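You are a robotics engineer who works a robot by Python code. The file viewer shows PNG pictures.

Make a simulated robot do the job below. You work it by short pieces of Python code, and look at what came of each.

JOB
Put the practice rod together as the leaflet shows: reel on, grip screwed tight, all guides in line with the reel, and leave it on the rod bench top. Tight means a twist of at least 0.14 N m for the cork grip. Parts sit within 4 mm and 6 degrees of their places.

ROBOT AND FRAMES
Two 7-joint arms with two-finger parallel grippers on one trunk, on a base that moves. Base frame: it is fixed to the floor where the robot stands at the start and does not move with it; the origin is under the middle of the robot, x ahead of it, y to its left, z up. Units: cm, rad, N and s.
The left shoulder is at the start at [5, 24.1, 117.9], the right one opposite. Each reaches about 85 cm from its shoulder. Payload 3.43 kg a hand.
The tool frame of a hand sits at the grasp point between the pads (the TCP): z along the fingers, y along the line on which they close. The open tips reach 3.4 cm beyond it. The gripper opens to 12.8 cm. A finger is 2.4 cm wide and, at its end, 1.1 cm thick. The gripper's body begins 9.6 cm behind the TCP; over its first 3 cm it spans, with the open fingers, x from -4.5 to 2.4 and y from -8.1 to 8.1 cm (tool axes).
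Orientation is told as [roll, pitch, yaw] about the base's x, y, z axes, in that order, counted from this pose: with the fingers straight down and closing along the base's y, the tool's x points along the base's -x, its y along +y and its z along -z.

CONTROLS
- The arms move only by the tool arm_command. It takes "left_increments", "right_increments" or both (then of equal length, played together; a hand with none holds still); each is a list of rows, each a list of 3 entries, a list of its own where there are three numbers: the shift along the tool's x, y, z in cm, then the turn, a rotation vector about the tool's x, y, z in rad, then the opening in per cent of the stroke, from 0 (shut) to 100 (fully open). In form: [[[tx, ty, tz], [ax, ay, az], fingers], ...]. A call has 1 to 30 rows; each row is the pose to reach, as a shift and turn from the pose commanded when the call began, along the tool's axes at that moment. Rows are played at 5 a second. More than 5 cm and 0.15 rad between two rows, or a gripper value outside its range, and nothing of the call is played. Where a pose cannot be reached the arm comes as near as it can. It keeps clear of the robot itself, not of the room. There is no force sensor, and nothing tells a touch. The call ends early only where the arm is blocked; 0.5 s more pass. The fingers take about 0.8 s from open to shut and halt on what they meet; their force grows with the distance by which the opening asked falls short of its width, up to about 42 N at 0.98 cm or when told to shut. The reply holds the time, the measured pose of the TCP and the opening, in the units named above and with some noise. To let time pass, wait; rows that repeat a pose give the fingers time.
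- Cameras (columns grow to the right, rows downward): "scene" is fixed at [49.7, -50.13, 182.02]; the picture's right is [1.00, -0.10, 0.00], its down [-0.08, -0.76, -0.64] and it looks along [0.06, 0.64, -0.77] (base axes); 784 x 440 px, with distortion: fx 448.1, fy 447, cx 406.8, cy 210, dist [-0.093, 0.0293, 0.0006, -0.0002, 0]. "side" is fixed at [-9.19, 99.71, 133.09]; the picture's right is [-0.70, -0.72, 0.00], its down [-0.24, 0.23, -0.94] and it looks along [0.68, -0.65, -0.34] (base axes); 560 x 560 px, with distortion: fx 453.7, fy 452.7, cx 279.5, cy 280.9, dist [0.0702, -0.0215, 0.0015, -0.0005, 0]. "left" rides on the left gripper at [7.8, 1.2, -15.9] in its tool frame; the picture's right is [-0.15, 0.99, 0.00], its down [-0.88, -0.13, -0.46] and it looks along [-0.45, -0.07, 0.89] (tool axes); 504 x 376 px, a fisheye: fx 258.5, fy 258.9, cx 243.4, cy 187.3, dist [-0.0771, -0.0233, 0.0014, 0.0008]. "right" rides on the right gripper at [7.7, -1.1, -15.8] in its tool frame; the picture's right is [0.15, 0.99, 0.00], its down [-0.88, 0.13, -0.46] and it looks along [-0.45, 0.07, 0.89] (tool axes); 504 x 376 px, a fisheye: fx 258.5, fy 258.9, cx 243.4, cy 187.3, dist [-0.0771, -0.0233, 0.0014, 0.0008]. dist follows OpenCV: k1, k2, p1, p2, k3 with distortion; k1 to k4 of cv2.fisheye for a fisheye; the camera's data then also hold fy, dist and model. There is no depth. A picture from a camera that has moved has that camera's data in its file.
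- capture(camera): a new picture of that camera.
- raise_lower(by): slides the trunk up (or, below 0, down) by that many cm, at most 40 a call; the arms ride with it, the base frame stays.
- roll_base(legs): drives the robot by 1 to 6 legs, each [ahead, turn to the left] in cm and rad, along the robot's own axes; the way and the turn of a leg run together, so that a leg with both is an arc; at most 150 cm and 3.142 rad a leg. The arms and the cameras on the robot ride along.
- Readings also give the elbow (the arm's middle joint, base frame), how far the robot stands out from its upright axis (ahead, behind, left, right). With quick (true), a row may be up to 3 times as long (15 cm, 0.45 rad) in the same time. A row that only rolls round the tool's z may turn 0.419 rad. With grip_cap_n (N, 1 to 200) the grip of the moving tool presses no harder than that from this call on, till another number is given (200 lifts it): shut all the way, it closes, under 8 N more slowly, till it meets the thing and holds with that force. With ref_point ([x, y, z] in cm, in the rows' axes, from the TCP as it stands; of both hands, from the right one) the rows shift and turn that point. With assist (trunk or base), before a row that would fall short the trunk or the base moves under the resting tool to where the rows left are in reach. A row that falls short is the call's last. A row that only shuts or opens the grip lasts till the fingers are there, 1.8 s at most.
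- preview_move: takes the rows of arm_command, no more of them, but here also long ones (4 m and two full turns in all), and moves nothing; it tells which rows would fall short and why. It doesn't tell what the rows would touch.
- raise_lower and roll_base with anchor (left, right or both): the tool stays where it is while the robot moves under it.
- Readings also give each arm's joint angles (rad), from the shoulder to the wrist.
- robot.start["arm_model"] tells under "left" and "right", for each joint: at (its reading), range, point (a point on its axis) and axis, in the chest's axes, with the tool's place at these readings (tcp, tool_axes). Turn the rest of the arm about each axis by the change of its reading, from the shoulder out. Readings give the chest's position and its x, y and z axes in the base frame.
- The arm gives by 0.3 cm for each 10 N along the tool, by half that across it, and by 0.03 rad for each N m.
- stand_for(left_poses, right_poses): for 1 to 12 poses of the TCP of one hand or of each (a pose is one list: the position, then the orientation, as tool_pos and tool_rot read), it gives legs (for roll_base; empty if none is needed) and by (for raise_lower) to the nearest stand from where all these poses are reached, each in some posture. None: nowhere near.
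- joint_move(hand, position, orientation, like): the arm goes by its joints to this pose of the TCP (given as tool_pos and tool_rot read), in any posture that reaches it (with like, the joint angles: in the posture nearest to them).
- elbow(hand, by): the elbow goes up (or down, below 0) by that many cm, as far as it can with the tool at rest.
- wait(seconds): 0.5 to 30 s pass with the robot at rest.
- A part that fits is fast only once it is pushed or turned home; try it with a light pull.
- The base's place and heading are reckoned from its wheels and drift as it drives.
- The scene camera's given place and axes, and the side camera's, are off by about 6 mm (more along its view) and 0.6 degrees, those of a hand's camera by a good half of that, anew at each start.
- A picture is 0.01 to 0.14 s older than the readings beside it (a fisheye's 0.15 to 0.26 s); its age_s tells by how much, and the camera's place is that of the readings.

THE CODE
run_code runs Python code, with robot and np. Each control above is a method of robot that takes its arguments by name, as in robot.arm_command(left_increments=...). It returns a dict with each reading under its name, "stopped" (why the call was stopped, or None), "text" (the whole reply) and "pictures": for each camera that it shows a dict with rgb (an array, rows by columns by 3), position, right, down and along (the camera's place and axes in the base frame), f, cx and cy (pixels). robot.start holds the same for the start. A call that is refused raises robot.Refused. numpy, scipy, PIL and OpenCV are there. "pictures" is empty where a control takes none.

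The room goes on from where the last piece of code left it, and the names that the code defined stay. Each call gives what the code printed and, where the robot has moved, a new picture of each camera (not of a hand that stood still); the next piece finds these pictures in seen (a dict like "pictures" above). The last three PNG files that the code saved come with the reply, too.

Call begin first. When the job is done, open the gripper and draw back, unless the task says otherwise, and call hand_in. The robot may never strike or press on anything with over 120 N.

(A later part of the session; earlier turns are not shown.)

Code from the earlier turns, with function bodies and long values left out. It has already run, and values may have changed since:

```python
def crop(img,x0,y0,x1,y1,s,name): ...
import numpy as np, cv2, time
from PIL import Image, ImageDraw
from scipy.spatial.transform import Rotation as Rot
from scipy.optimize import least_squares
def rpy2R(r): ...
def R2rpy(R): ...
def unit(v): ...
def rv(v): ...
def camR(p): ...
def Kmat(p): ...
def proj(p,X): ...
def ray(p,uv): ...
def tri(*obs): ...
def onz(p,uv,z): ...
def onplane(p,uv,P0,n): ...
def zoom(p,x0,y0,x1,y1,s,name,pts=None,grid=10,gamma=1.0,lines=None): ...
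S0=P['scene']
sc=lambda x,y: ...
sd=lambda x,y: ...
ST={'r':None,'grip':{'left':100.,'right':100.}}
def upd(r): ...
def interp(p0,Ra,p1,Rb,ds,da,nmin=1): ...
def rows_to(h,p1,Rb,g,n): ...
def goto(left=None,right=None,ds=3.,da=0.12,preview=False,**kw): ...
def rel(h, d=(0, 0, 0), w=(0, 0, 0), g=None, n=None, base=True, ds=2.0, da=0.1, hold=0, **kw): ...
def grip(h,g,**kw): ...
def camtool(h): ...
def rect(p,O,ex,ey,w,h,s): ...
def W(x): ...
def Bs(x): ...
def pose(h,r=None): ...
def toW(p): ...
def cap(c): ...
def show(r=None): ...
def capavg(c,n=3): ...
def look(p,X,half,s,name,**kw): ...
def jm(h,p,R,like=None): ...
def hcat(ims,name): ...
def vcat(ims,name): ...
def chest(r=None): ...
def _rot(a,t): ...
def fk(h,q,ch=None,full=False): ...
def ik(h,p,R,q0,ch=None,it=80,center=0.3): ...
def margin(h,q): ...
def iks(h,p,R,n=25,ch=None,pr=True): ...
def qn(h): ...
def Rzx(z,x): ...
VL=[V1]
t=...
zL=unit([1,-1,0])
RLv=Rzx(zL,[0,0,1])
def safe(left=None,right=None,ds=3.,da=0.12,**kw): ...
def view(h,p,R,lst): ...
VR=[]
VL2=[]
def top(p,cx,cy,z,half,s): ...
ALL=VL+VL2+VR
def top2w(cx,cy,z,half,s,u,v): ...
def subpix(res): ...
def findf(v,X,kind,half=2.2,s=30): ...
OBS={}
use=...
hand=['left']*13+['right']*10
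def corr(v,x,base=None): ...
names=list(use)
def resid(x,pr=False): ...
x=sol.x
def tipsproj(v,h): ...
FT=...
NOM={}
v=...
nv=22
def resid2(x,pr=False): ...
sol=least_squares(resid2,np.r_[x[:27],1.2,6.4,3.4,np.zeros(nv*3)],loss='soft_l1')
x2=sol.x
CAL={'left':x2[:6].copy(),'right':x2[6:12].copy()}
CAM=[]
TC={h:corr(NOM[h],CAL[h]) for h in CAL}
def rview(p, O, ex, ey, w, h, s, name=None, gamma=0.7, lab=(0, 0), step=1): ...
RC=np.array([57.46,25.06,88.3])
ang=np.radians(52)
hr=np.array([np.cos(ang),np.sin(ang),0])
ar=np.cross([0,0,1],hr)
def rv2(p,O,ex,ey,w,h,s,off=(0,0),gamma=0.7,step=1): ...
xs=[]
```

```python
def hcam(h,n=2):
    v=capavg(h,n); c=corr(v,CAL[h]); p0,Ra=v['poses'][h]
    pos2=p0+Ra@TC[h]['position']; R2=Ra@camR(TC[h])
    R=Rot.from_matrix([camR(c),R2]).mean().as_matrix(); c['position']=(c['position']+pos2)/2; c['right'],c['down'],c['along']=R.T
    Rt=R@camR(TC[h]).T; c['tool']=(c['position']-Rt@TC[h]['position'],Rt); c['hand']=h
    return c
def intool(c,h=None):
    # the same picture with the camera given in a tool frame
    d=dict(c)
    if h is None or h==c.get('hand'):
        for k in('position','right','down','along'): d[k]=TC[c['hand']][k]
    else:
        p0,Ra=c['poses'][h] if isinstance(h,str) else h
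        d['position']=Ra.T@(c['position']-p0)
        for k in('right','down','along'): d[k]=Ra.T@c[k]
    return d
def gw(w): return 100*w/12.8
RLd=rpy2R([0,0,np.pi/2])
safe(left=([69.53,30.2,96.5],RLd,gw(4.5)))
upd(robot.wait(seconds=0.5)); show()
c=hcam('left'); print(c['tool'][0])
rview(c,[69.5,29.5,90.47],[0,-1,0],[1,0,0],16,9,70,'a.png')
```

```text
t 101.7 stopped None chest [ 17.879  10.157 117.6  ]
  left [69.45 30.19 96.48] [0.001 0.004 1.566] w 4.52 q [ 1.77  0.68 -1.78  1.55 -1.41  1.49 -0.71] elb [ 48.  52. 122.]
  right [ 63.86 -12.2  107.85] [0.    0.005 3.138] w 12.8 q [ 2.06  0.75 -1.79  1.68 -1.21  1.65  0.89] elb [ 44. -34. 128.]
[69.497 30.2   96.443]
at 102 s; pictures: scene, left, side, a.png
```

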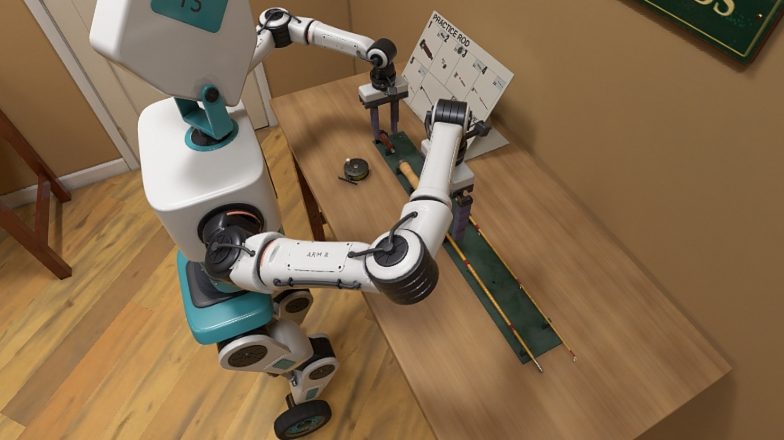

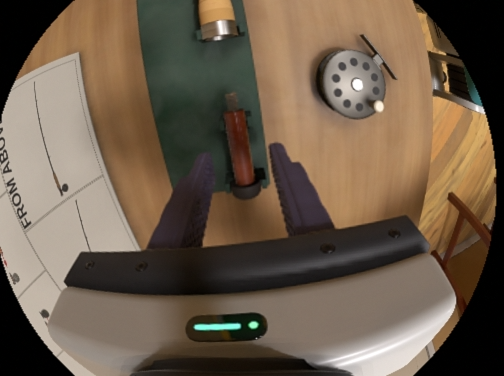

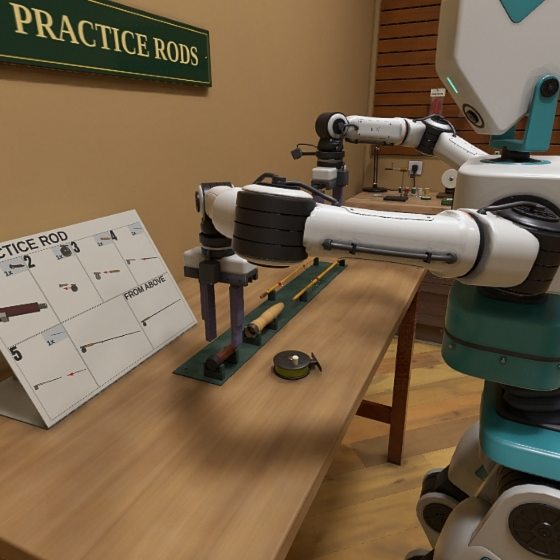

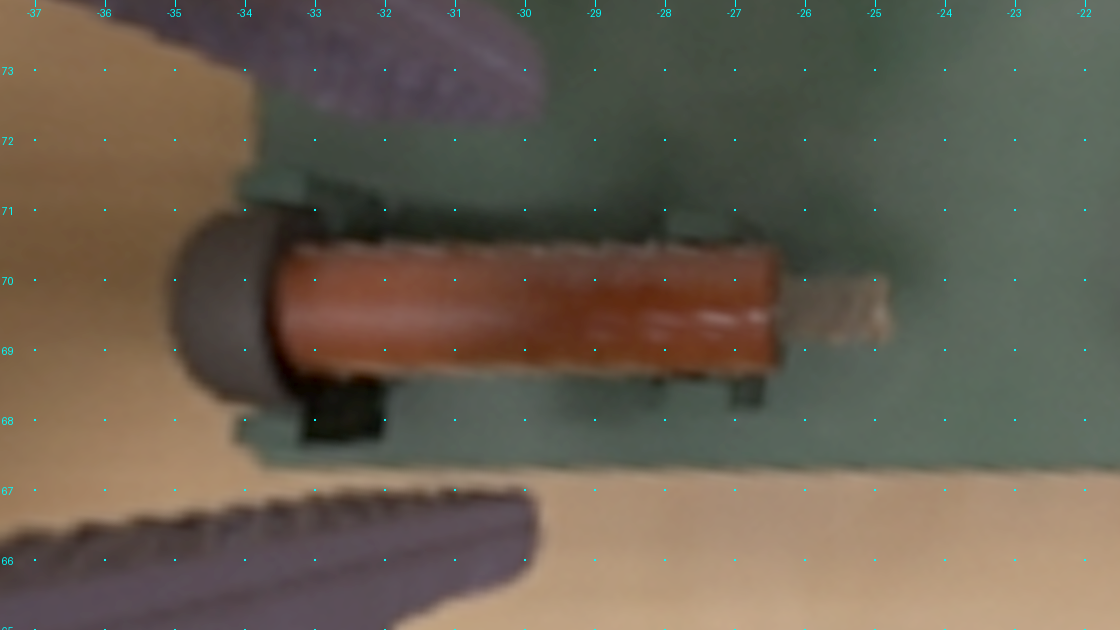

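```python
rel('left',[0.07,0,-3.4],ds=1.2); show()
c0=hcam('left')
grip('left',0,grip_cap_n=40); show()
c1=hcam('left')
rel('left',[0,0,3],ds=1); rel('left',[0,0,8]); show()
c2=hcam('left')
vcat([rview(intool(c),[2,0,2.6],[1,0,0],[0,-1,0],16,5,70) for c in (c0,c1,c2)],'a.png')
```

```text
t 102.7 stopped None chest [ 17.879  10.157 117.61 ]
  left [69.47 30.29 93.24] [0.001 0.004 1.566] w 4.52 q [ 1.71  0.68 -1.8   1.55 -1.45  1.43 -0.71] elb [ 49.  52. 121.]
  right [ 63.86 -12.2  107.85] [0.    0.005 3.138] w 12.8 q [ 2.06  0.75 -1.79  1.68 -1.21  1.65  0.89] elb [ 44. -34. 128.]
left width 1.62
t 103.9 stopped None chest [ 17.882  10.166 117.6  ]
  left [69.5  30.32 93.2 ] [0.001 0.004 1.566] w 1.62 q [ 1.71  0.68 -1.8   1.55 -1.45  1.43 -0.71] elb [ 49.  52. 121.]
  right [ 63.86 -12.19 107.85] [0.    0.005 3.138] w 12.8 q [ 2.06  0.75 -1.79  1.68 -1.21  1.65  0.89] elb [ 44. -34. 128.]
t 106.7 stopped None chest [ 17.874  10.255 117.9  ]
  left [ 69.57  30.15 104.15] [0.001 0.004 1.566] w 1.62 q [ 1.88  0.66 -1.72  1.49 -1.32  1.63 -0.74] elb [ 48.  51. 126.]
  right [ 63.86 -12.19 107.84] [0.    0.005 3.138] w 12.8 q [ 2.06  0.75 -1.79  1.68 -1.22  1.64  0.89] elb [ 44. -34. 129.]
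at 107 s; pictures: scene, left, side, a.png
```

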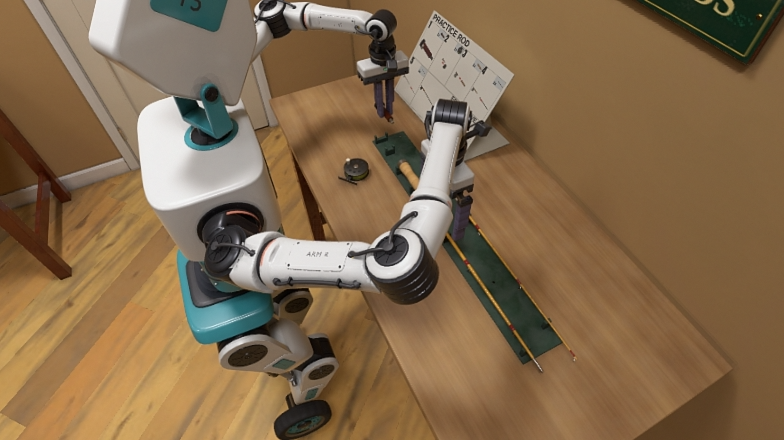

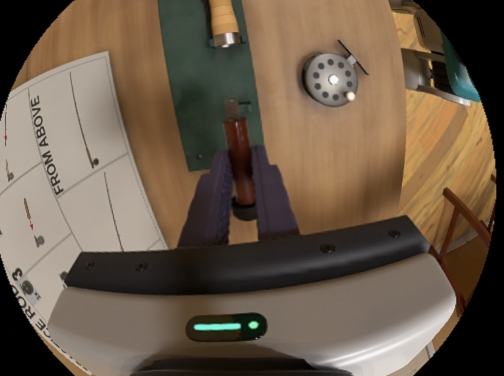

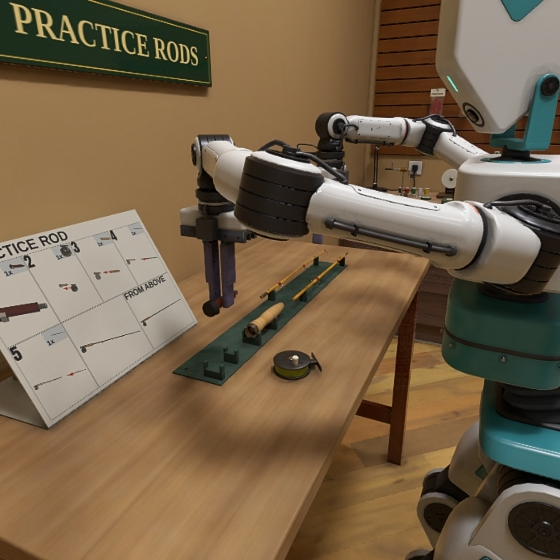

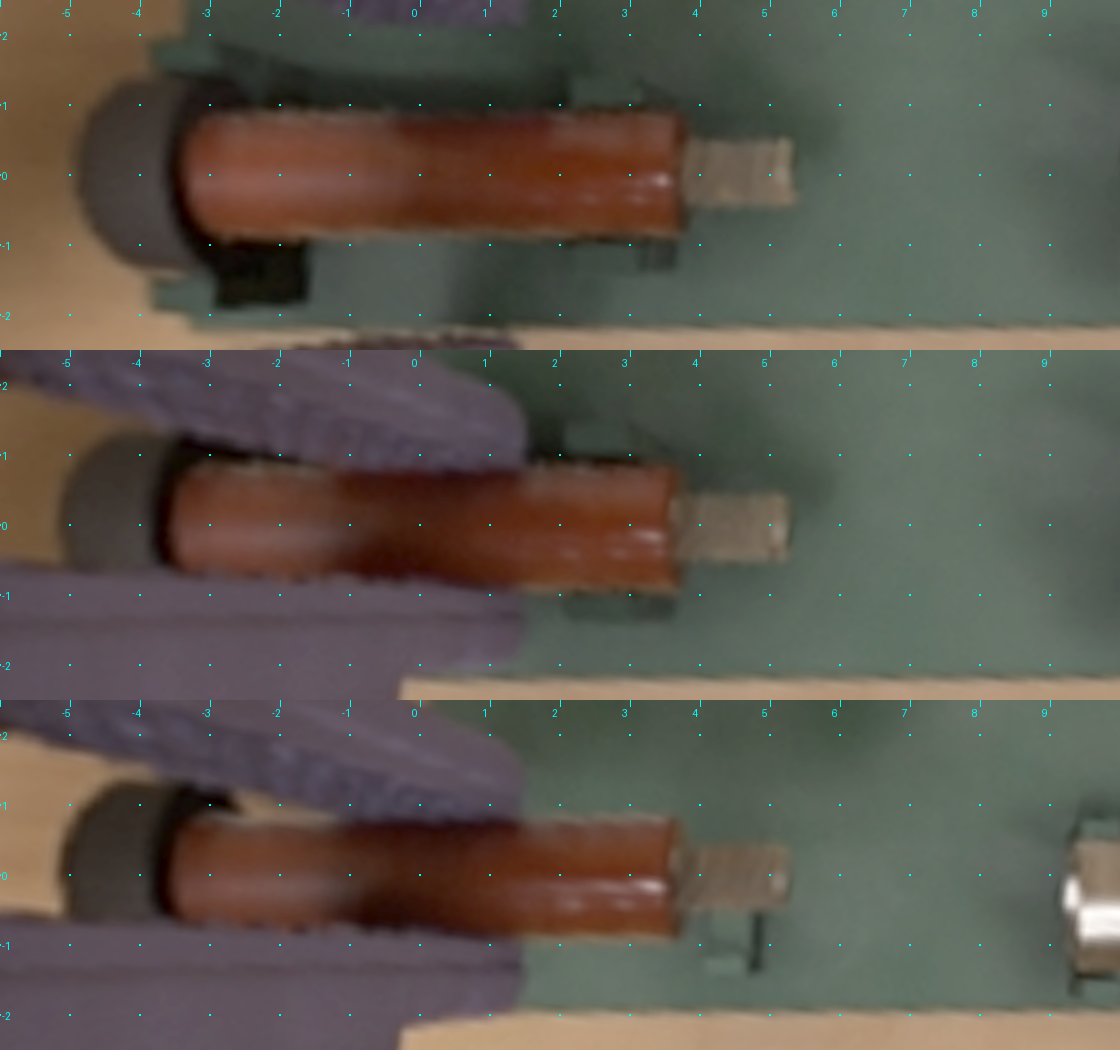

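```python
safe(right=([68,-18,112],rpy2R([0,0,4.4])))
safe(left=([68,26,108],Rzx([0.3,-0.6,-0.75],[0,-1,1])))
PL=np.array([64.,12,102])
safe(left=(PL,RLv)); show()
```

```text
off left [-0.456  0.313 -0.08 ] 0.003
t 113.6 stopped None chest [ 17.932  10.211 117.52 ]
  left [ 63.54  12.31 101.92] [ 1.179  1.568 -2.747] w 1.62 q [ 0.16  0.62 -0.62  2.29 -2.88  0.41  0.35] elb [29. 51. 92.]
  right [ 68.1  -17.74 112.03] [-0.003  0.002 -1.886] w 12.8 q [ 2.02  0.75 -1.69  1.4  -1.27  1.81 -0.6 ] elb [ 44. -34. 128.]
at 114 s; pictures: scene, right, left, side
```

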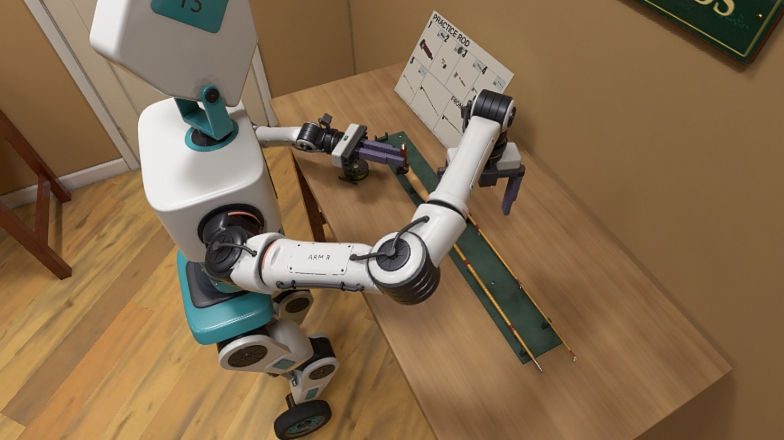

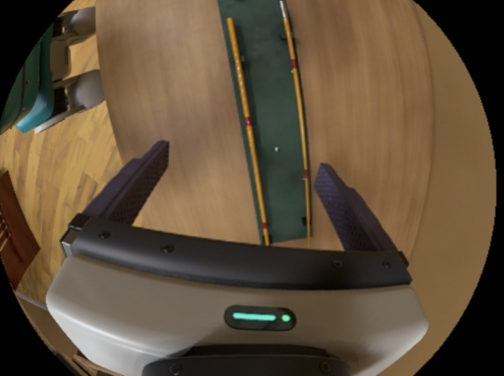

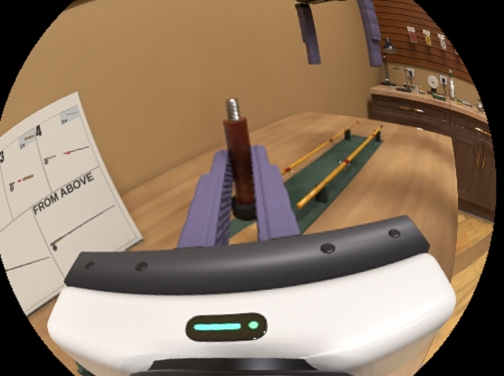

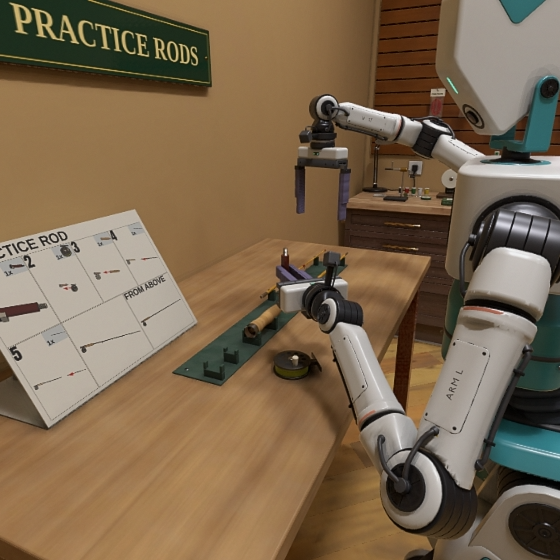

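```python
def swivel(h,p,R,q0,ch=None,steps=14,dq=0.2):
    # follow the self-motion both ways, ignoring limits
    ch=ch or chest(); out=[]
    for sg in(-1,1):
        q=np.array(q0,float); prev=None; lst=[]
        for k in range(steps):
            for it in range(8):
                pp,Rt,pts,axs=fk(h,q,ch,True); e=np.r_[(np.array(p)-pp)/30,Rot.from_matrix(R@Rt.T).as_rotvec()]
                J=np.r_[np.cross(axs,pp-pts).T/30,axs.T]; q=q+np.linalg.pinv(J)@e
            lst.append((q.copy(),pts[3].copy()))
            n=np.linalg.svd(J)[2][-1]
            if prev is None: n=n*sg*np.sign(n[0])
            elif n@prev<0: n=-n
            prev=n; q=q+dq*n
        out+=lst[::-1] if sg<0 else lst[1:]
    for q,el in out: print(q.round(2),'m %.2f'%margin(h,q).min(),el.round(0))
    return out
q=qn('left'); q2=q.copy(); q2[4]+=np.pi; q2[5]*=-1; q2[6]-=np.pi
PL=np.array([66.,12,103])
o=swivel('left',PL,RLv,q2,steps=14,dq=0.35)
```

```text
[ 0.92 -1.25  1.41  2.24  0.4  -1.78 -4.95] m -1.95 [ 32.   5. 111.]
[ 0.7  -1.23  1.16  2.24  0.45 -1.75 -4.88] m -1.88 [ 31.   5. 109.]
[ 0.48 -1.19  0.92  2.24  0.5  -1.71 -4.8 ] m -1.80 [ 30.   6. 107.]
[ 0.29 -1.11  0.68  2.24  0.56 -1.65 -4.7 ] m -1.70 [ 29.   7. 104.]
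[ 0.13 -0.99  0.46  2.24  0.63 -1.57 -4.57] m -1.57 [ 27.   9. 100.]
[ 0.02 -0.81  0.28  2.24  0.71 -1.45 -4.42] m -1.42 [25. 12. 96.]
[-0.04 -0.61  0.13  2.24  0.78 -1.3  -4.26] m -1.26 [24. 17. 92.]
[-0.06 -0.39  0.01  2.24  0.82 -1.14 -4.09] m -1.09 [24. 23. 89.]
[-0.04 -0.17 -0.1   2.24  0.84 -0.97 -3.92] m -0.92 [24. 29. 87.]
[-0.01  0.04 -0.21  2.24  0.81 -0.81 -3.73] m -0.72 [25. 35. 87.]
[ 0.04  0.23 -0.32  2.24  0.75 -0.67 -3.51] m -0.51 [27. 41. 87.]
[ 0.11  0.39 -0.43  2.24  0.63 -0.56 -3.28] m -0.28 [28. 45. 89.]
[ 0.18  0.51 -0.53  2.24  0.48 -0.48 -3.04] m -0.03 [30. 48. 91.]
[ 0.25  0.61 -0.64  2.24  0.31 -0.43 -2.78] m 0.22 [32. 51. 93.]
[ 0.34  0.69 -0.74  2.24  0.13 -0.41 -2.53] m 0.28 [33. 53. 95.]
[ 0.43  0.75 -0.85  2.24 -0.06 -0.41 -2.28] m 0.28 [35. 54. 97.]
[ 0.53  0.81 -0.98  2.24 -0.24 -0.42 -2.04] m 0.28 [36. 55. 99.]
[ 0.66  0.86 -1.12  2.24 -0.4  -0.45 -1.81] m 0.28 [ 38.  56. 101.]
[ 0.82  0.9  -1.3   2.24 -0.54 -0.5  -1.6 ] m 0.28 [ 39.  57. 104.]
[ 0.99  0.92 -1.49  2.24 -0.65 -0.57 -1.41] m 0.28 [ 41.  57. 106.]
[ 1.18  0.92 -1.71  2.24 -0.73 -0.64 -1.25] m 0.28 [ 43.  57. 110.]
[ 1.38  0.88 -1.93  2.24 -0.78 -0.73 -1.1 ] m 0.28 [ 44.  57. 113.]
[ 1.57  0.82 -2.14  2.24 -0.82 -0.83 -0.96] m 0.28 [ 46.  55. 116.]
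[ 1.75  0.72 -2.35  2.24 -0.84 -0.96 -0.81] m 0.21 [ 48.  53. 120.]
[ 1.9   0.58 -2.54  2.24 -0.83 -1.1  -0.66] m 0.03 [ 49.  50. 124.]
[ 2.01  0.4  -2.7   2.24 -0.79 -1.25 -0.51] m -0.13 [ 50.  45. 128.]
[ 2.09  0.2  -2.84  2.24 -0.73 -1.4  -0.34] m -0.27 [ 51.  39. 131.]
at 114 s; pictures: none, as the robot has not moved
```

```python
safe(left=([67,14,110],RLv))
q,e=ik('left',[67,14,110],RLv,[1.1,0.92,-1.49,2.24,-0.65,-0.57,-1.41],center=0); print(q,e)
jm('left',[67,14,110],RLv,like=q); show()
safe(left=(PL,RLv)); show()
SA=PL+zL*2.65
Rr=rpy2R([0,0,5.5]); 
HV=[]
def hview(h,p,R,lst):
    r=safe(**{h:(p,R)})
    if r is None: return None
    upd(robot.wait(seconds=0.5)); v=hcam(h); lst.append(v); return v
v=hview('right',SA+zL*11+[0,0,3.5],Rr,HV); show()
t=intool(v,'left'); print(t['position'])
hcat([rview(t,[-2,0,3],[0,1,0],[0,0,1],7,7,100),rview(t,[5.3,0,3],[0,1,0],[0,0,1],7,7,100)],'a.png')
```

```text
off left [ 0.309 -0.273  0.38 ] 0.007
[ 1.255  1.016 -1.528  2.311 -0.367 -0.534 -1.463] 1.1321828513404508e-06
code26:4: UserWarning: Gimbal lock detected. Setting third angle to zero since it is not possible to uniquely determine all angles.
  jm('left',[67,14,110],RLv,like=q); show()
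Traceback (most recent call last):
  File "code26", line 4, in <module>
    jm('left',[67,14,110],RLv,like=q); show()
    ~~^^^^^^^^^^^^^^^^^^^^^^^^^^^^^^^
Refused: it found no way there; nothing moved
at 115 s; pictures: scene, left, side
```

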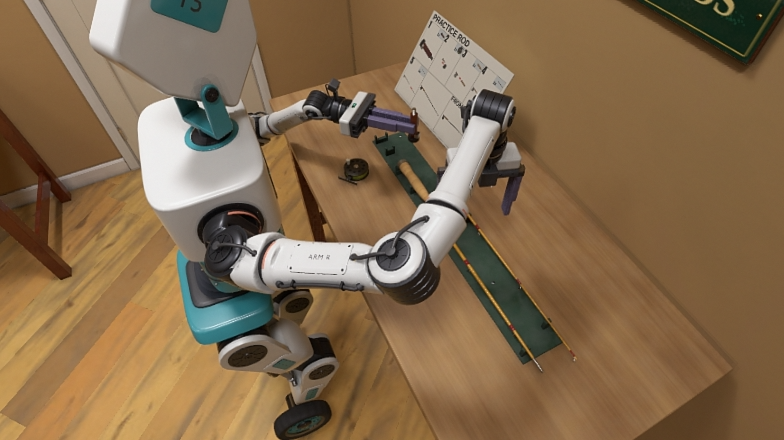

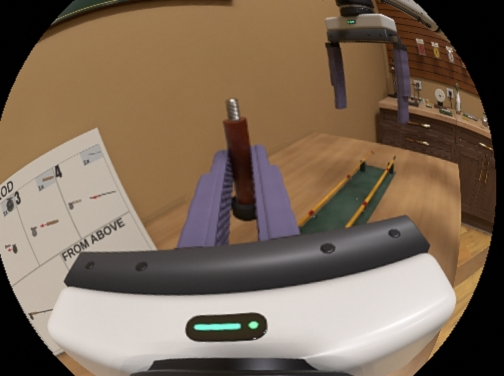

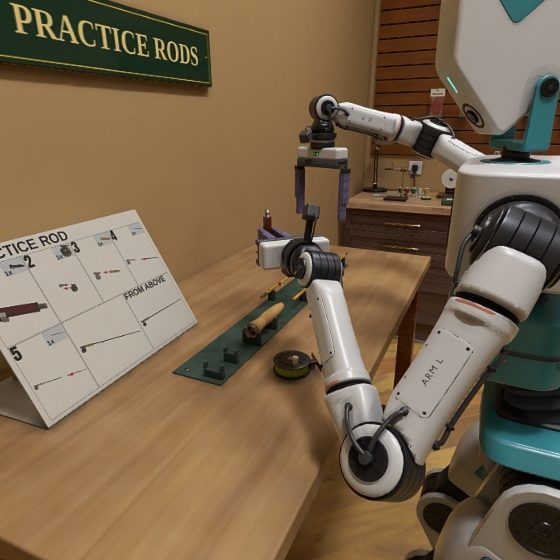

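```python
import warnings; warnings.filterwarnings('ignore')
show(); q=qn('left')
qa=np.array([0.6,0.85,-0.95,2.25,-2.5,0.1,0.3]); qb=np.array([0.8,0.9,-1.15,2.25,-0.5,-0.15,-1.6]); qc=np.array([1.255,1.016,-1.528,2.311,-0.367,-0.534,-1.463])
for qq in (q,qa,qb,qc):
    p,R=fk('left',qq); print(p,R[:,2],R[:,0])
for qq in (qa,qb,qc):
    p,R=fk('left',qq)
    try: jm('left',p,R,like=qq); show()
    except robot.Refused as e: print('refused',e); break
```

```text
t 114.7 stopped None chest [ 17.897  10.149 117.68 ]
  left [ 67.31  13.73 110.38] [-3.103  1.566 -0.752] w 1.62 q [ 0.36  0.56 -0.47  2.3  -2.54  0.65  0.2 ] elb [35. 50. 93.]
  right [ 68.08 -17.75 112.04] [-0.003  0.002 -1.886] w 12.8 q [ 2.02  0.75 -1.69  1.41 -1.27  1.81 -0.6 ] elb [ 44. -34. 128.]
[ 67.305  13.761 110.265] [ 0.706 -0.708  0.005] [-0.004  0.002  1.   ]
[ 60.436   8.57  108.194] [ 0.429 -0.896  0.113] [-0.09   0.082  0.993]
[ 61.446   8.568 108.962] [ 0.461 -0.88   0.113] [-0.074  0.089  0.993]
[ 67.002  13.992 109.992] [ 0.707 -0.707 -0.   ] [0.001 0.001 1.   ]
t 116.1 stopped None chest [ 17.907  10.146 117.64 ]
  left [ 60.42   8.54 108.11] [-2.749  1.449 -0.732] w 1.62 q [ 0.58  0.84 -0.93  2.25 -2.35  0.11  0.14] elb [ 37.  56. 100.]
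  right [ 68.1  -17.75 112.03] [-0.003  0.002 -1.886] w 12.8 q [ 2.02  0.75 -1.69  1.4  -1.27  1.81 -0.6 ] elb [ 44. -34. 128.]
refused it found no way there; nothing moved
at 116 s; pictures: scene, left, side
```

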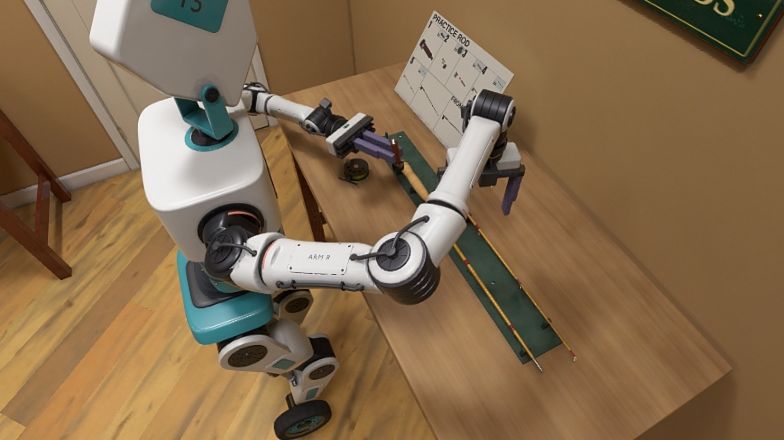

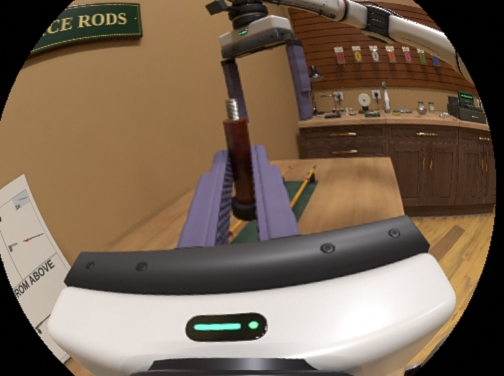

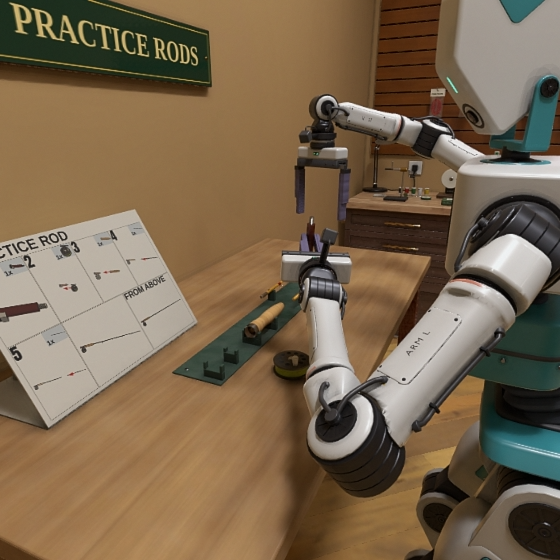

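```python
def qpath(h,qs,n_each=5):
    p0,Ra=pose(h); rows=[]; qprev=qn(h); off=p0-fk(h,qprev)[0]
    for q in qs:
        for k in range(1,n_each+1):
            p,R=fk(h,qprev+(np.array(q)-qprev)*k/n_each)
            rows.append([(Ra.T@(p+off-p0)).tolist(),Rot.from_matrix(Ra.T@R).as_rotvec().tolist(),ST['grip'][h]])
        qprev=np.array(q)
    return rows
qs=[[0.7,0.9,-1.0,2.2,-2.0,0.35,-0.2],[0.8,0.9,-1.1,2.2,-1.2,0.35,-1.0],[0.9,0.95,-1.15,2.2,-1.1,-0.4,-1.0],[1.255,1.016,-1.528,2.311,-0.367,-0.534,-1.463]]
for q in qs: print(fk('left',q)[0],fk('left',q)[1][:,2])
rows=qpath('left',qs,7); print(robot.preview_move(left_increments=rows)['text'])
```

```text
[ 61.693   9.89  101.676] [ 0.4   -0.896 -0.194]
[ 55.519   6.944 104.125] [ 0.135 -0.985 -0.111]
[ 67.678  14.63  116.469] [ 0.621 -0.704  0.344]
[ 67.011  13.988 109.947] [ 0.707 -0.707 -0.   ]
every row is in reach
at 116 s; pictures: scene, side
```

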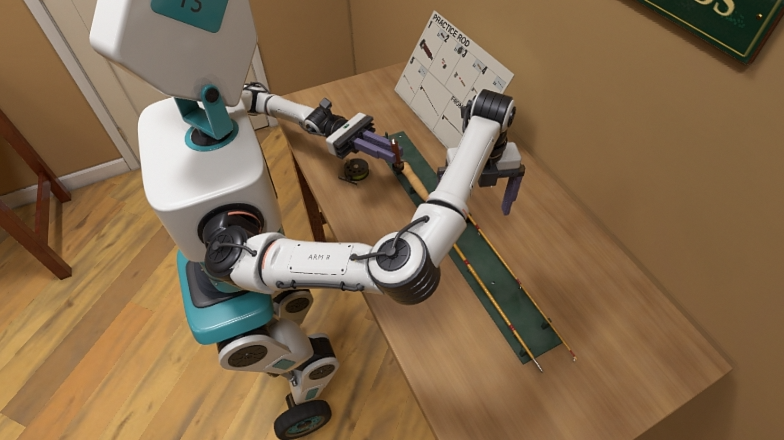

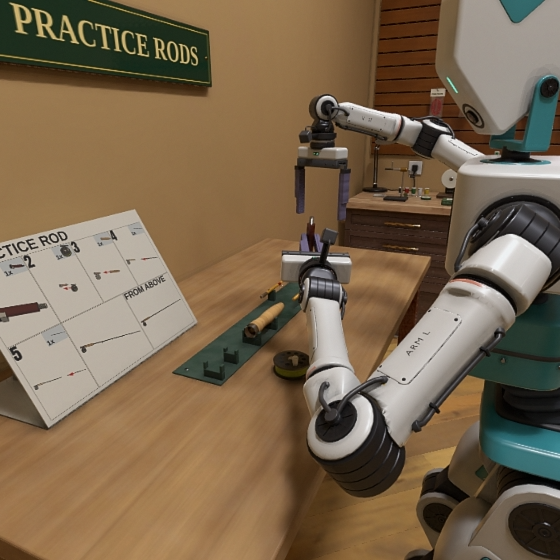

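```python
for q in qs:
    r=upd(robot.arm_command(left_increments=qpath('left',[q],7))); print(r['stopped'],qn('left'),pose('left')[0],W(r['left_elbow']))
    if np.abs(qn('left')-q).max()>0.9: break
```

```text
None [ 0.963  0.972 -1.302  2.199 -2.234  0.201  0.134] [ 61.834   9.869 101.77 ] [ 39.789  58.72  107.25 ]
None [ 1.712  0.876 -2.124  2.204 -2.033 -0.309  0.079] [ 55.313   6.796 104.08 ] [ 44.678  56.589 119.02 ]
at 120 s; pictures: scene, left, side
```

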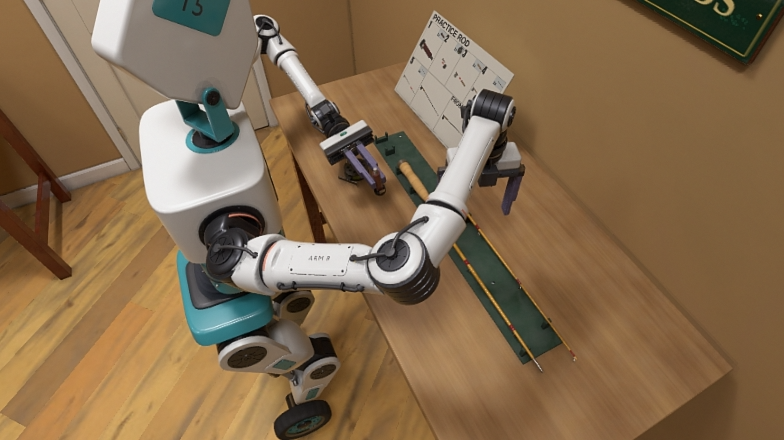

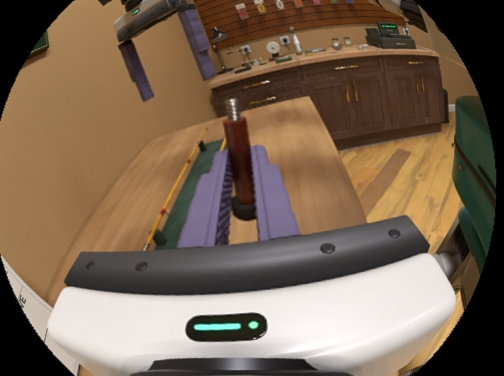

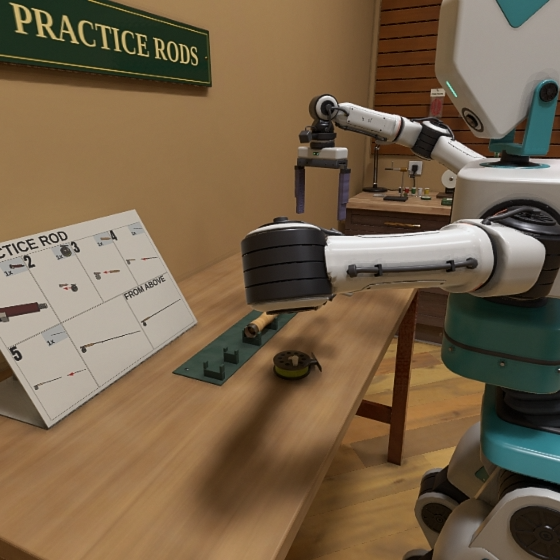

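```python
safe(left=(PL,RLv)); show()
SA=PL+zL*2.65
Rr=rpy2R([0,0,5.5]); 
HV=[]
def hview(h,p,R,lst):
    r=safe(**{h:(p,R)})
    if r is None: return None
    upd(robot.wait(seconds=0.5)); v=hcam(h); lst.append(v); return v
v=hview('right',SA+zL*11+[0,0,3.5],Rr,HV); show()
t=intool(v,'left'); print(t['position'])
hcat([rview(t,[-2,0,3],[0,-1,0],[0,0,1],7,7,100),rview(t,[5.3,0,3],[0,-1,0],[0,0,1],7,7,100)],'a.png')
```

```text
t 121.4 stopped None chest [ 17.84  10.14 117.05]
  left [ 66.    12.2  103.08] [-2.712  1.566 -0.349] w 1.62 q [ 1.38  0.9  -1.91  2.25 -0.76 -0.73 -1.12] elb [ 44.  57. 112.]
  right [ 68.09 -17.75 112.03] [-0.003  0.001 -1.886] w 12.8 q [ 2.03  0.74 -1.68  1.39 -1.27  1.82 -0.6 ] elb [ 44. -34. 128.]
t 124.3 stopped None chest [ 17.836  10.13  117.05 ]
  left [ 65.96  12.16 103.11] [-2.599  1.566 -0.238] w 1.62 q [ 1.38  0.9  -1.91  2.25 -0.76 -0.72 -1.12] elb [ 44.  57. 112.]
  right [ 75.55   2.57 106.44] [-0.001  0.003 -0.778] w 12.8 q [ 1.83  0.11 -1.61  0.85 -1.37  1.73 -1.62] elb [ 53. -16. 125.]
[19.893  1.375  5.69 ]
at 124 s; pictures: scene, right, left, side, a.png
```

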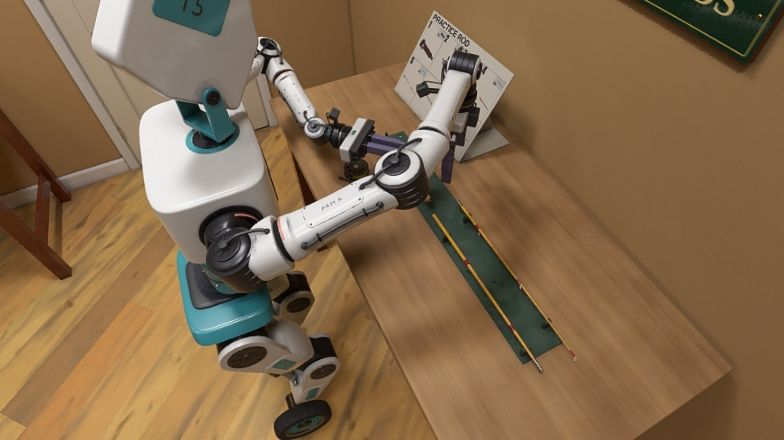

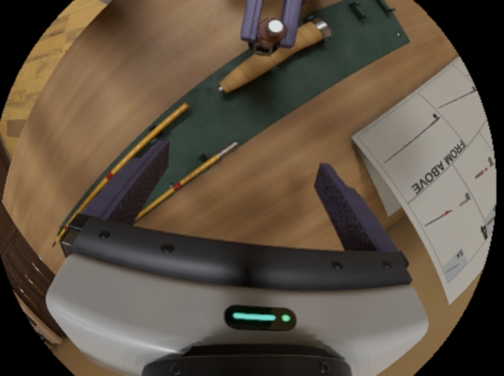

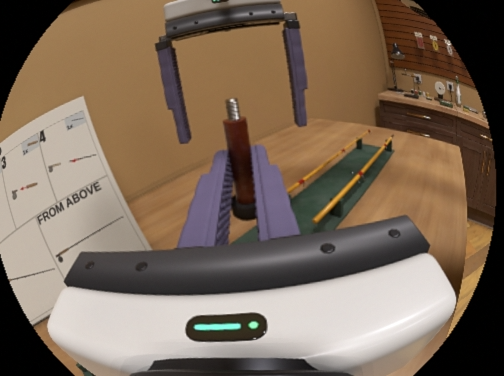

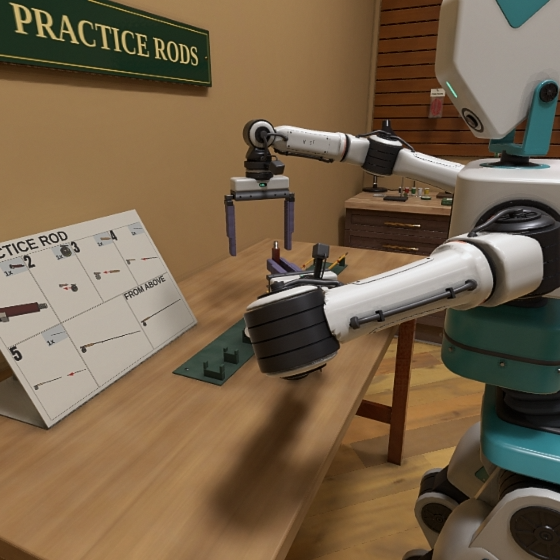

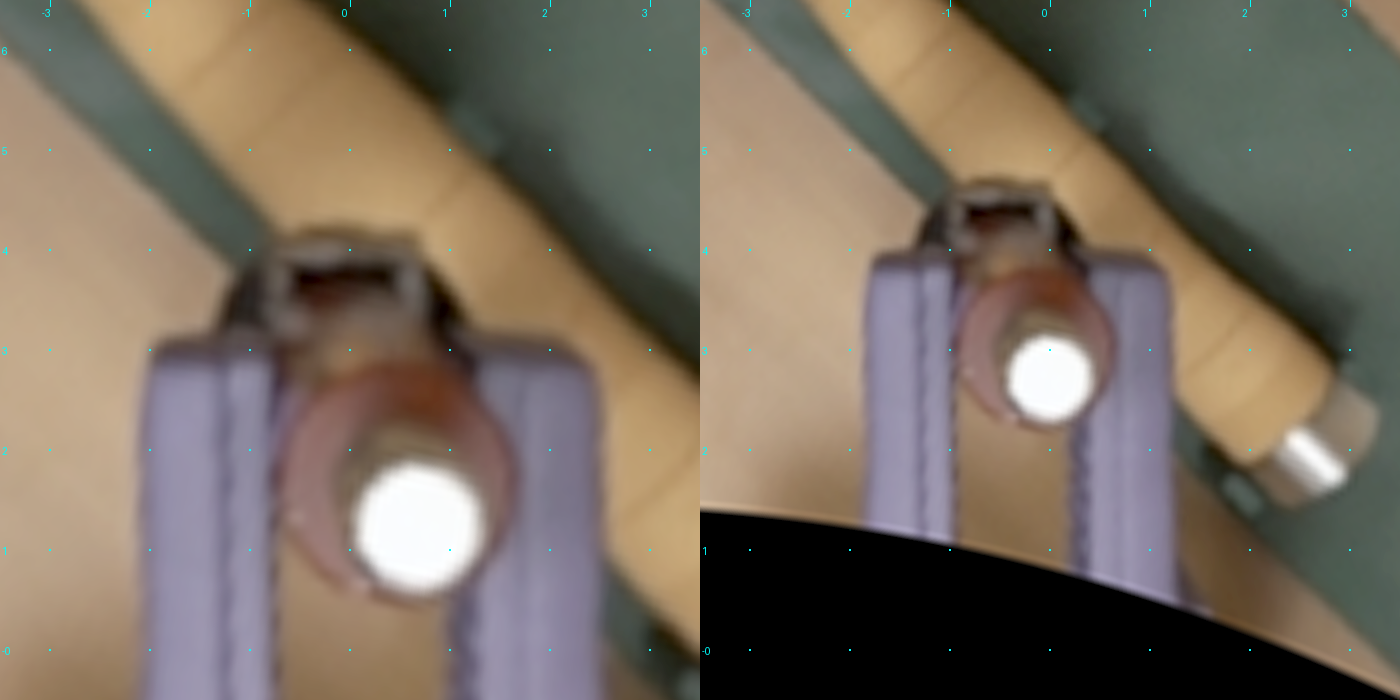

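```python
def hp(a):
    g=a.astype(np.float32).mean(2); return cv2.GaussianBlur(g,(0,0),1.5)-cv2.GaussianBlur(g,(0,0),8)
for prs in [(12,14),(11,14),(10,12),(5,1),(16,14),(18,15)]:
    sc_=[]
    zs=np.arange(86.2,87.9,0.1)
    for z in zs:
        a,b=[hp(top(CAM[i],61,17,z,4,15)) for i in prs]; sc_.append((a*b).sum()/np.sqrt((a*a).sum()*(b*b).sum()))
    print(prs,zs[np.argmax(sc_)].round(2),np.max(sc_).round(2),(CAM[prs[0]]['position']-CAM[prs[1]]['position']).round(1))
safe(right=([68,-8,108],rpy2R([0,0,4.4])))
safe(left=([76,44,110],Rzx([0.9,-0.4,0],[0,0,1]))); show()
ang=np.radians(37.8); hr=np.array([np.cos(ang),np.sin(ang),0]); ar=np.cross([0,0,1],hr)
RRp=Rzx([0,0,-1],-hr); print(R2rpy(RRp))
iks('right',[57.46,25.06,90.7],RRp,n=15)
print('insert'); iks('right',PL+zL*8.65-RLv[:,1]*-2.4,Rzx(-RLv[:,1],-zL),n=15)
```

```text
(12, 14) 87.0 0.07 [ 8.5  8.3 -0.3]
(11, 14) 87.2 0.82 [ 0.4  8.5 -0.2]
(10, 12) 86.2 0.08 [ 3.4 -1.5  0.1]
(5, 1) 86.7 0.07 [-6.1  1.  -0.1]
(16, 14) 87.0 0.76 [9.8 1.1 2.5]
(18, 15) 87.9 0.29 [-0.2 -8.9 -0.3]
off left [-0.067 -0.347  0.17 ] 0.005
t 129.6 stopped None chest [ 17.903  10.083 117.55 ]
  left [ 75.93  43.65 110.17] [-1.157  1.569  1.572] w 1.62 q [ 1.36  1.52 -1.6   1.97 -1.37 -0.22 -0.3 ] elb [ 27.  65. 116.]
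  right [ 68.11  -8.11 107.96] [-0.001  0.004 -1.878] w 12.8 q [ 1.94  0.58 -1.67  1.46 -1.28  1.7  -0.39] elb [ 47. -30. 127.]
[0.   0.   0.66]
   right [ 1.52 -0.27 -1.62  1.2   1.53 -1.52  0.79] margin 0.13 elbow [ 52.  -4. 116.] wrist [ 57.  25. 114.]
   right [ 1.59 -0.28 -1.7   1.2  -1.51  1.45 -2.35] margin 0.13 elbow [ 52.  -4. 118.] wrist [ 57.  25. 114.]
insert
   right [ 0.41  0.7  -0.67  2.07  0.63 -0.3   1.77] margin 0.44 elbow [ 33. -33.  96.] wrist [ 54. -13. 103.]
   right [ 0.19  0.34 -0.3   2.07  0.99 -0.62  1.11] margin 0.44 elbow [ 30. -24.  89.] wrist [ 54. -13. 103.]
   right [ 1.4   0.92 -1.88  2.07 -0.96 -0.53 -2.43] margin 0.44 elbow [ 42. -38. 113.] wrist [ 54. -13. 103.]
   right [ 0.24  0.46 -0.4   2.07 -2.19  0.51 -1.9 ] margin 0.44 elbow [ 31. -27.  91.] wrist [ 54. -13. 103.]
at 130 s; pictures: scene, right, left, side
```

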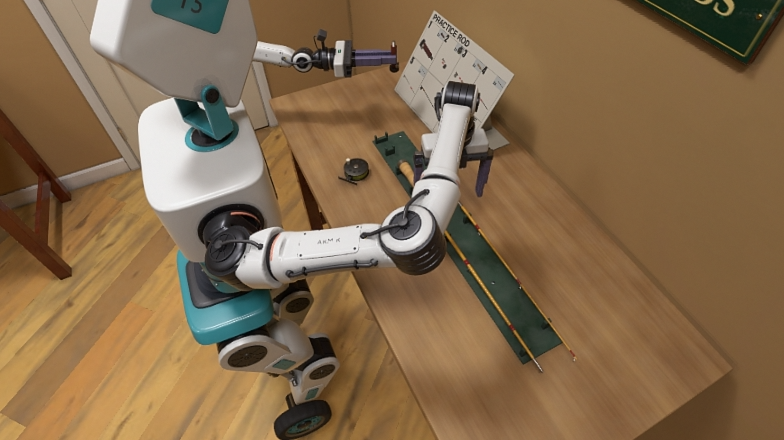

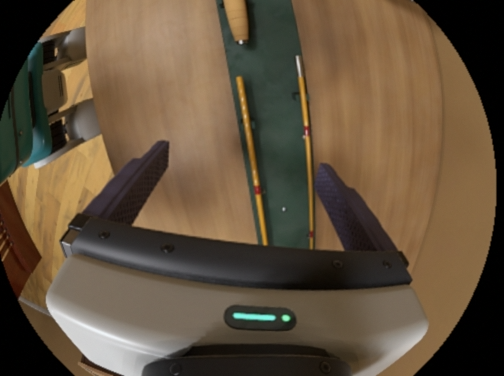

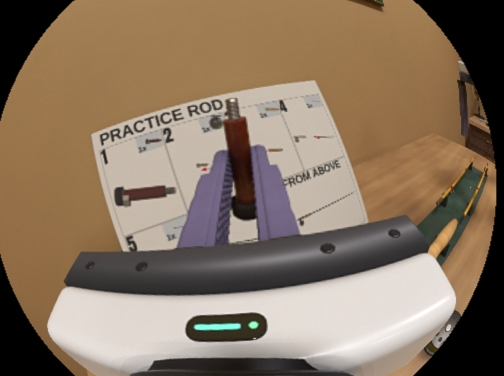

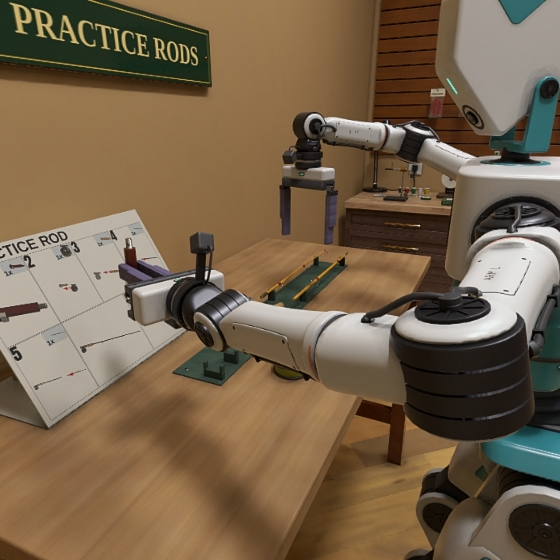

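```python
safe(right=([62,12,104],rpy2R([0,0,-0.3])))
safe(right=([57.46,25.06,96.5],RRp,gw(9.5))); upd(robot.wait(seconds=0.5)); show()
c=hcam('right'); print(c['tool'][0])
t=intool(c); dz=c['tool'][0][2]
hcat([rview(t,[1,0,dz-89.6],[0,-1,0],[1,0,0],12,11,64),rview(t,[1,0,dz-88.3],[0,-1,0],[1,0,0],12,11,64)],'a.png')
```

```text
t 135.5 stopped None chest [ 17.894  10.086 117.51 ]
  left [ 75.91  43.62 110.17] [-1.32   1.567  1.406] w 1.62 q [ 1.36  1.52 -1.6   1.97 -1.36 -0.22 -0.31] elb [ 27.  65. 116.]
  right [57.28 25.11 96.39] [ 0.    -0.003  0.663] w 9.5 q [ 1.66 -0.27 -1.59  1.21 -1.47  1.56 -2.35] elb [ 52.  -5. 120.]
[57.248 25.116 96.383]
at 136 s; pictures: scene, right, left, side, a.png
```

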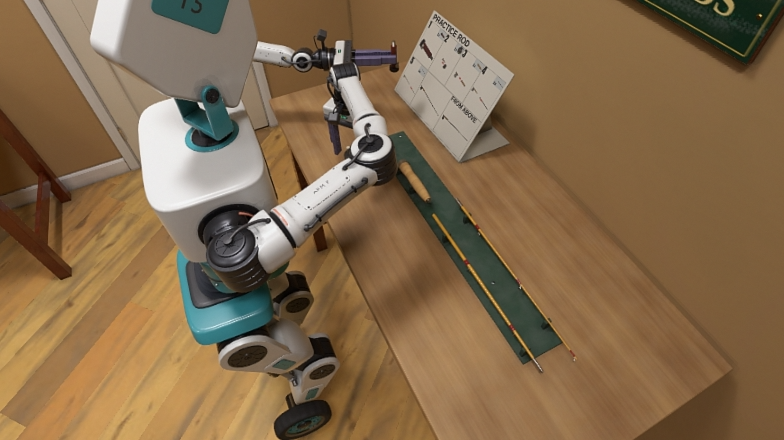

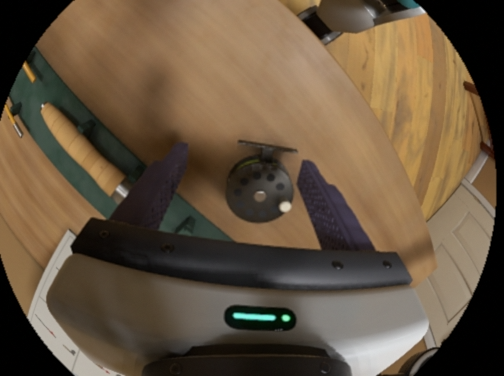

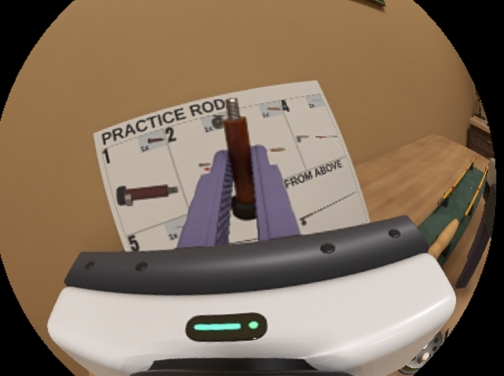

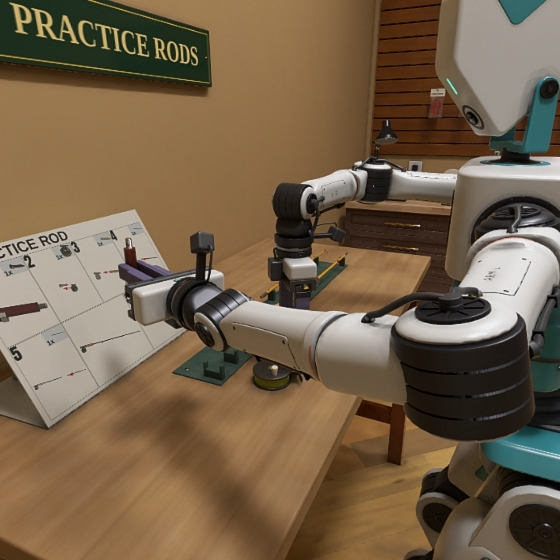

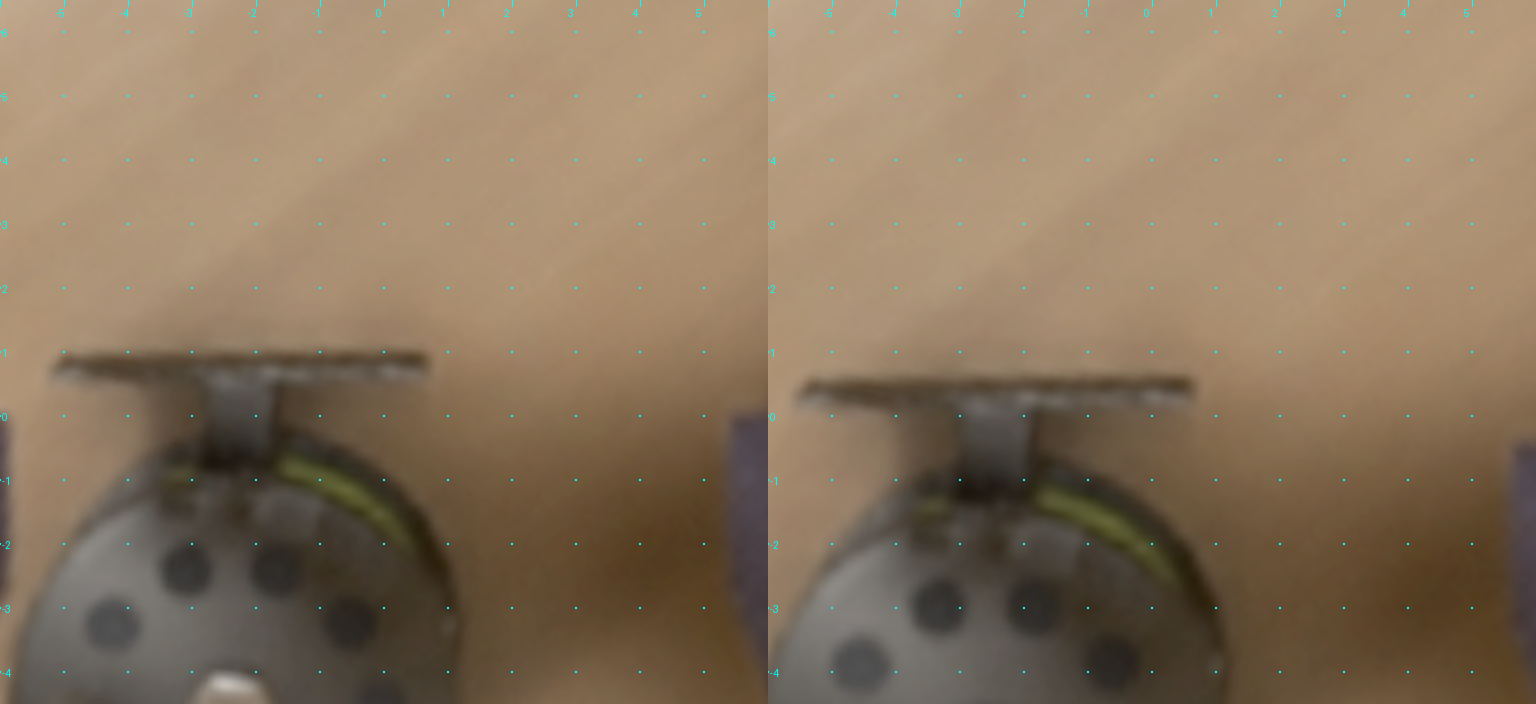

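```python
rel('right',[0,0,3]); upd(robot.wait(seconds=0.5))
c2=hcam('right')
for cc in (c,c2):
    g=cc['tool'][0]+cc['tool'][1]@np.array([-4.55,2.35,0]); g[2]=89.79
    uv,m,o=findf(cc,g,('disc',0.6),half=1.8); print(onz(cc,uv,89.79),m)
s=cap('scene'); sd_=cap('side')
hcat([zoom(S0,320,100,600,390,2.7,None,grid=0),zoom(s,320,100,600,390,2.7,None,grid=0)],'b.png')
rview(c2,[64,24,89.6],[0,-1,0],[1,0,0],30,22,40,'a.png',step=2)
```

```text
[59.355 29.791 89.79 ] 0.890087902545929
[59.41  29.799 89.79 ] 0.8784264326095581
at 137 s; pictures: scene, right, side, b.png, a.png
```

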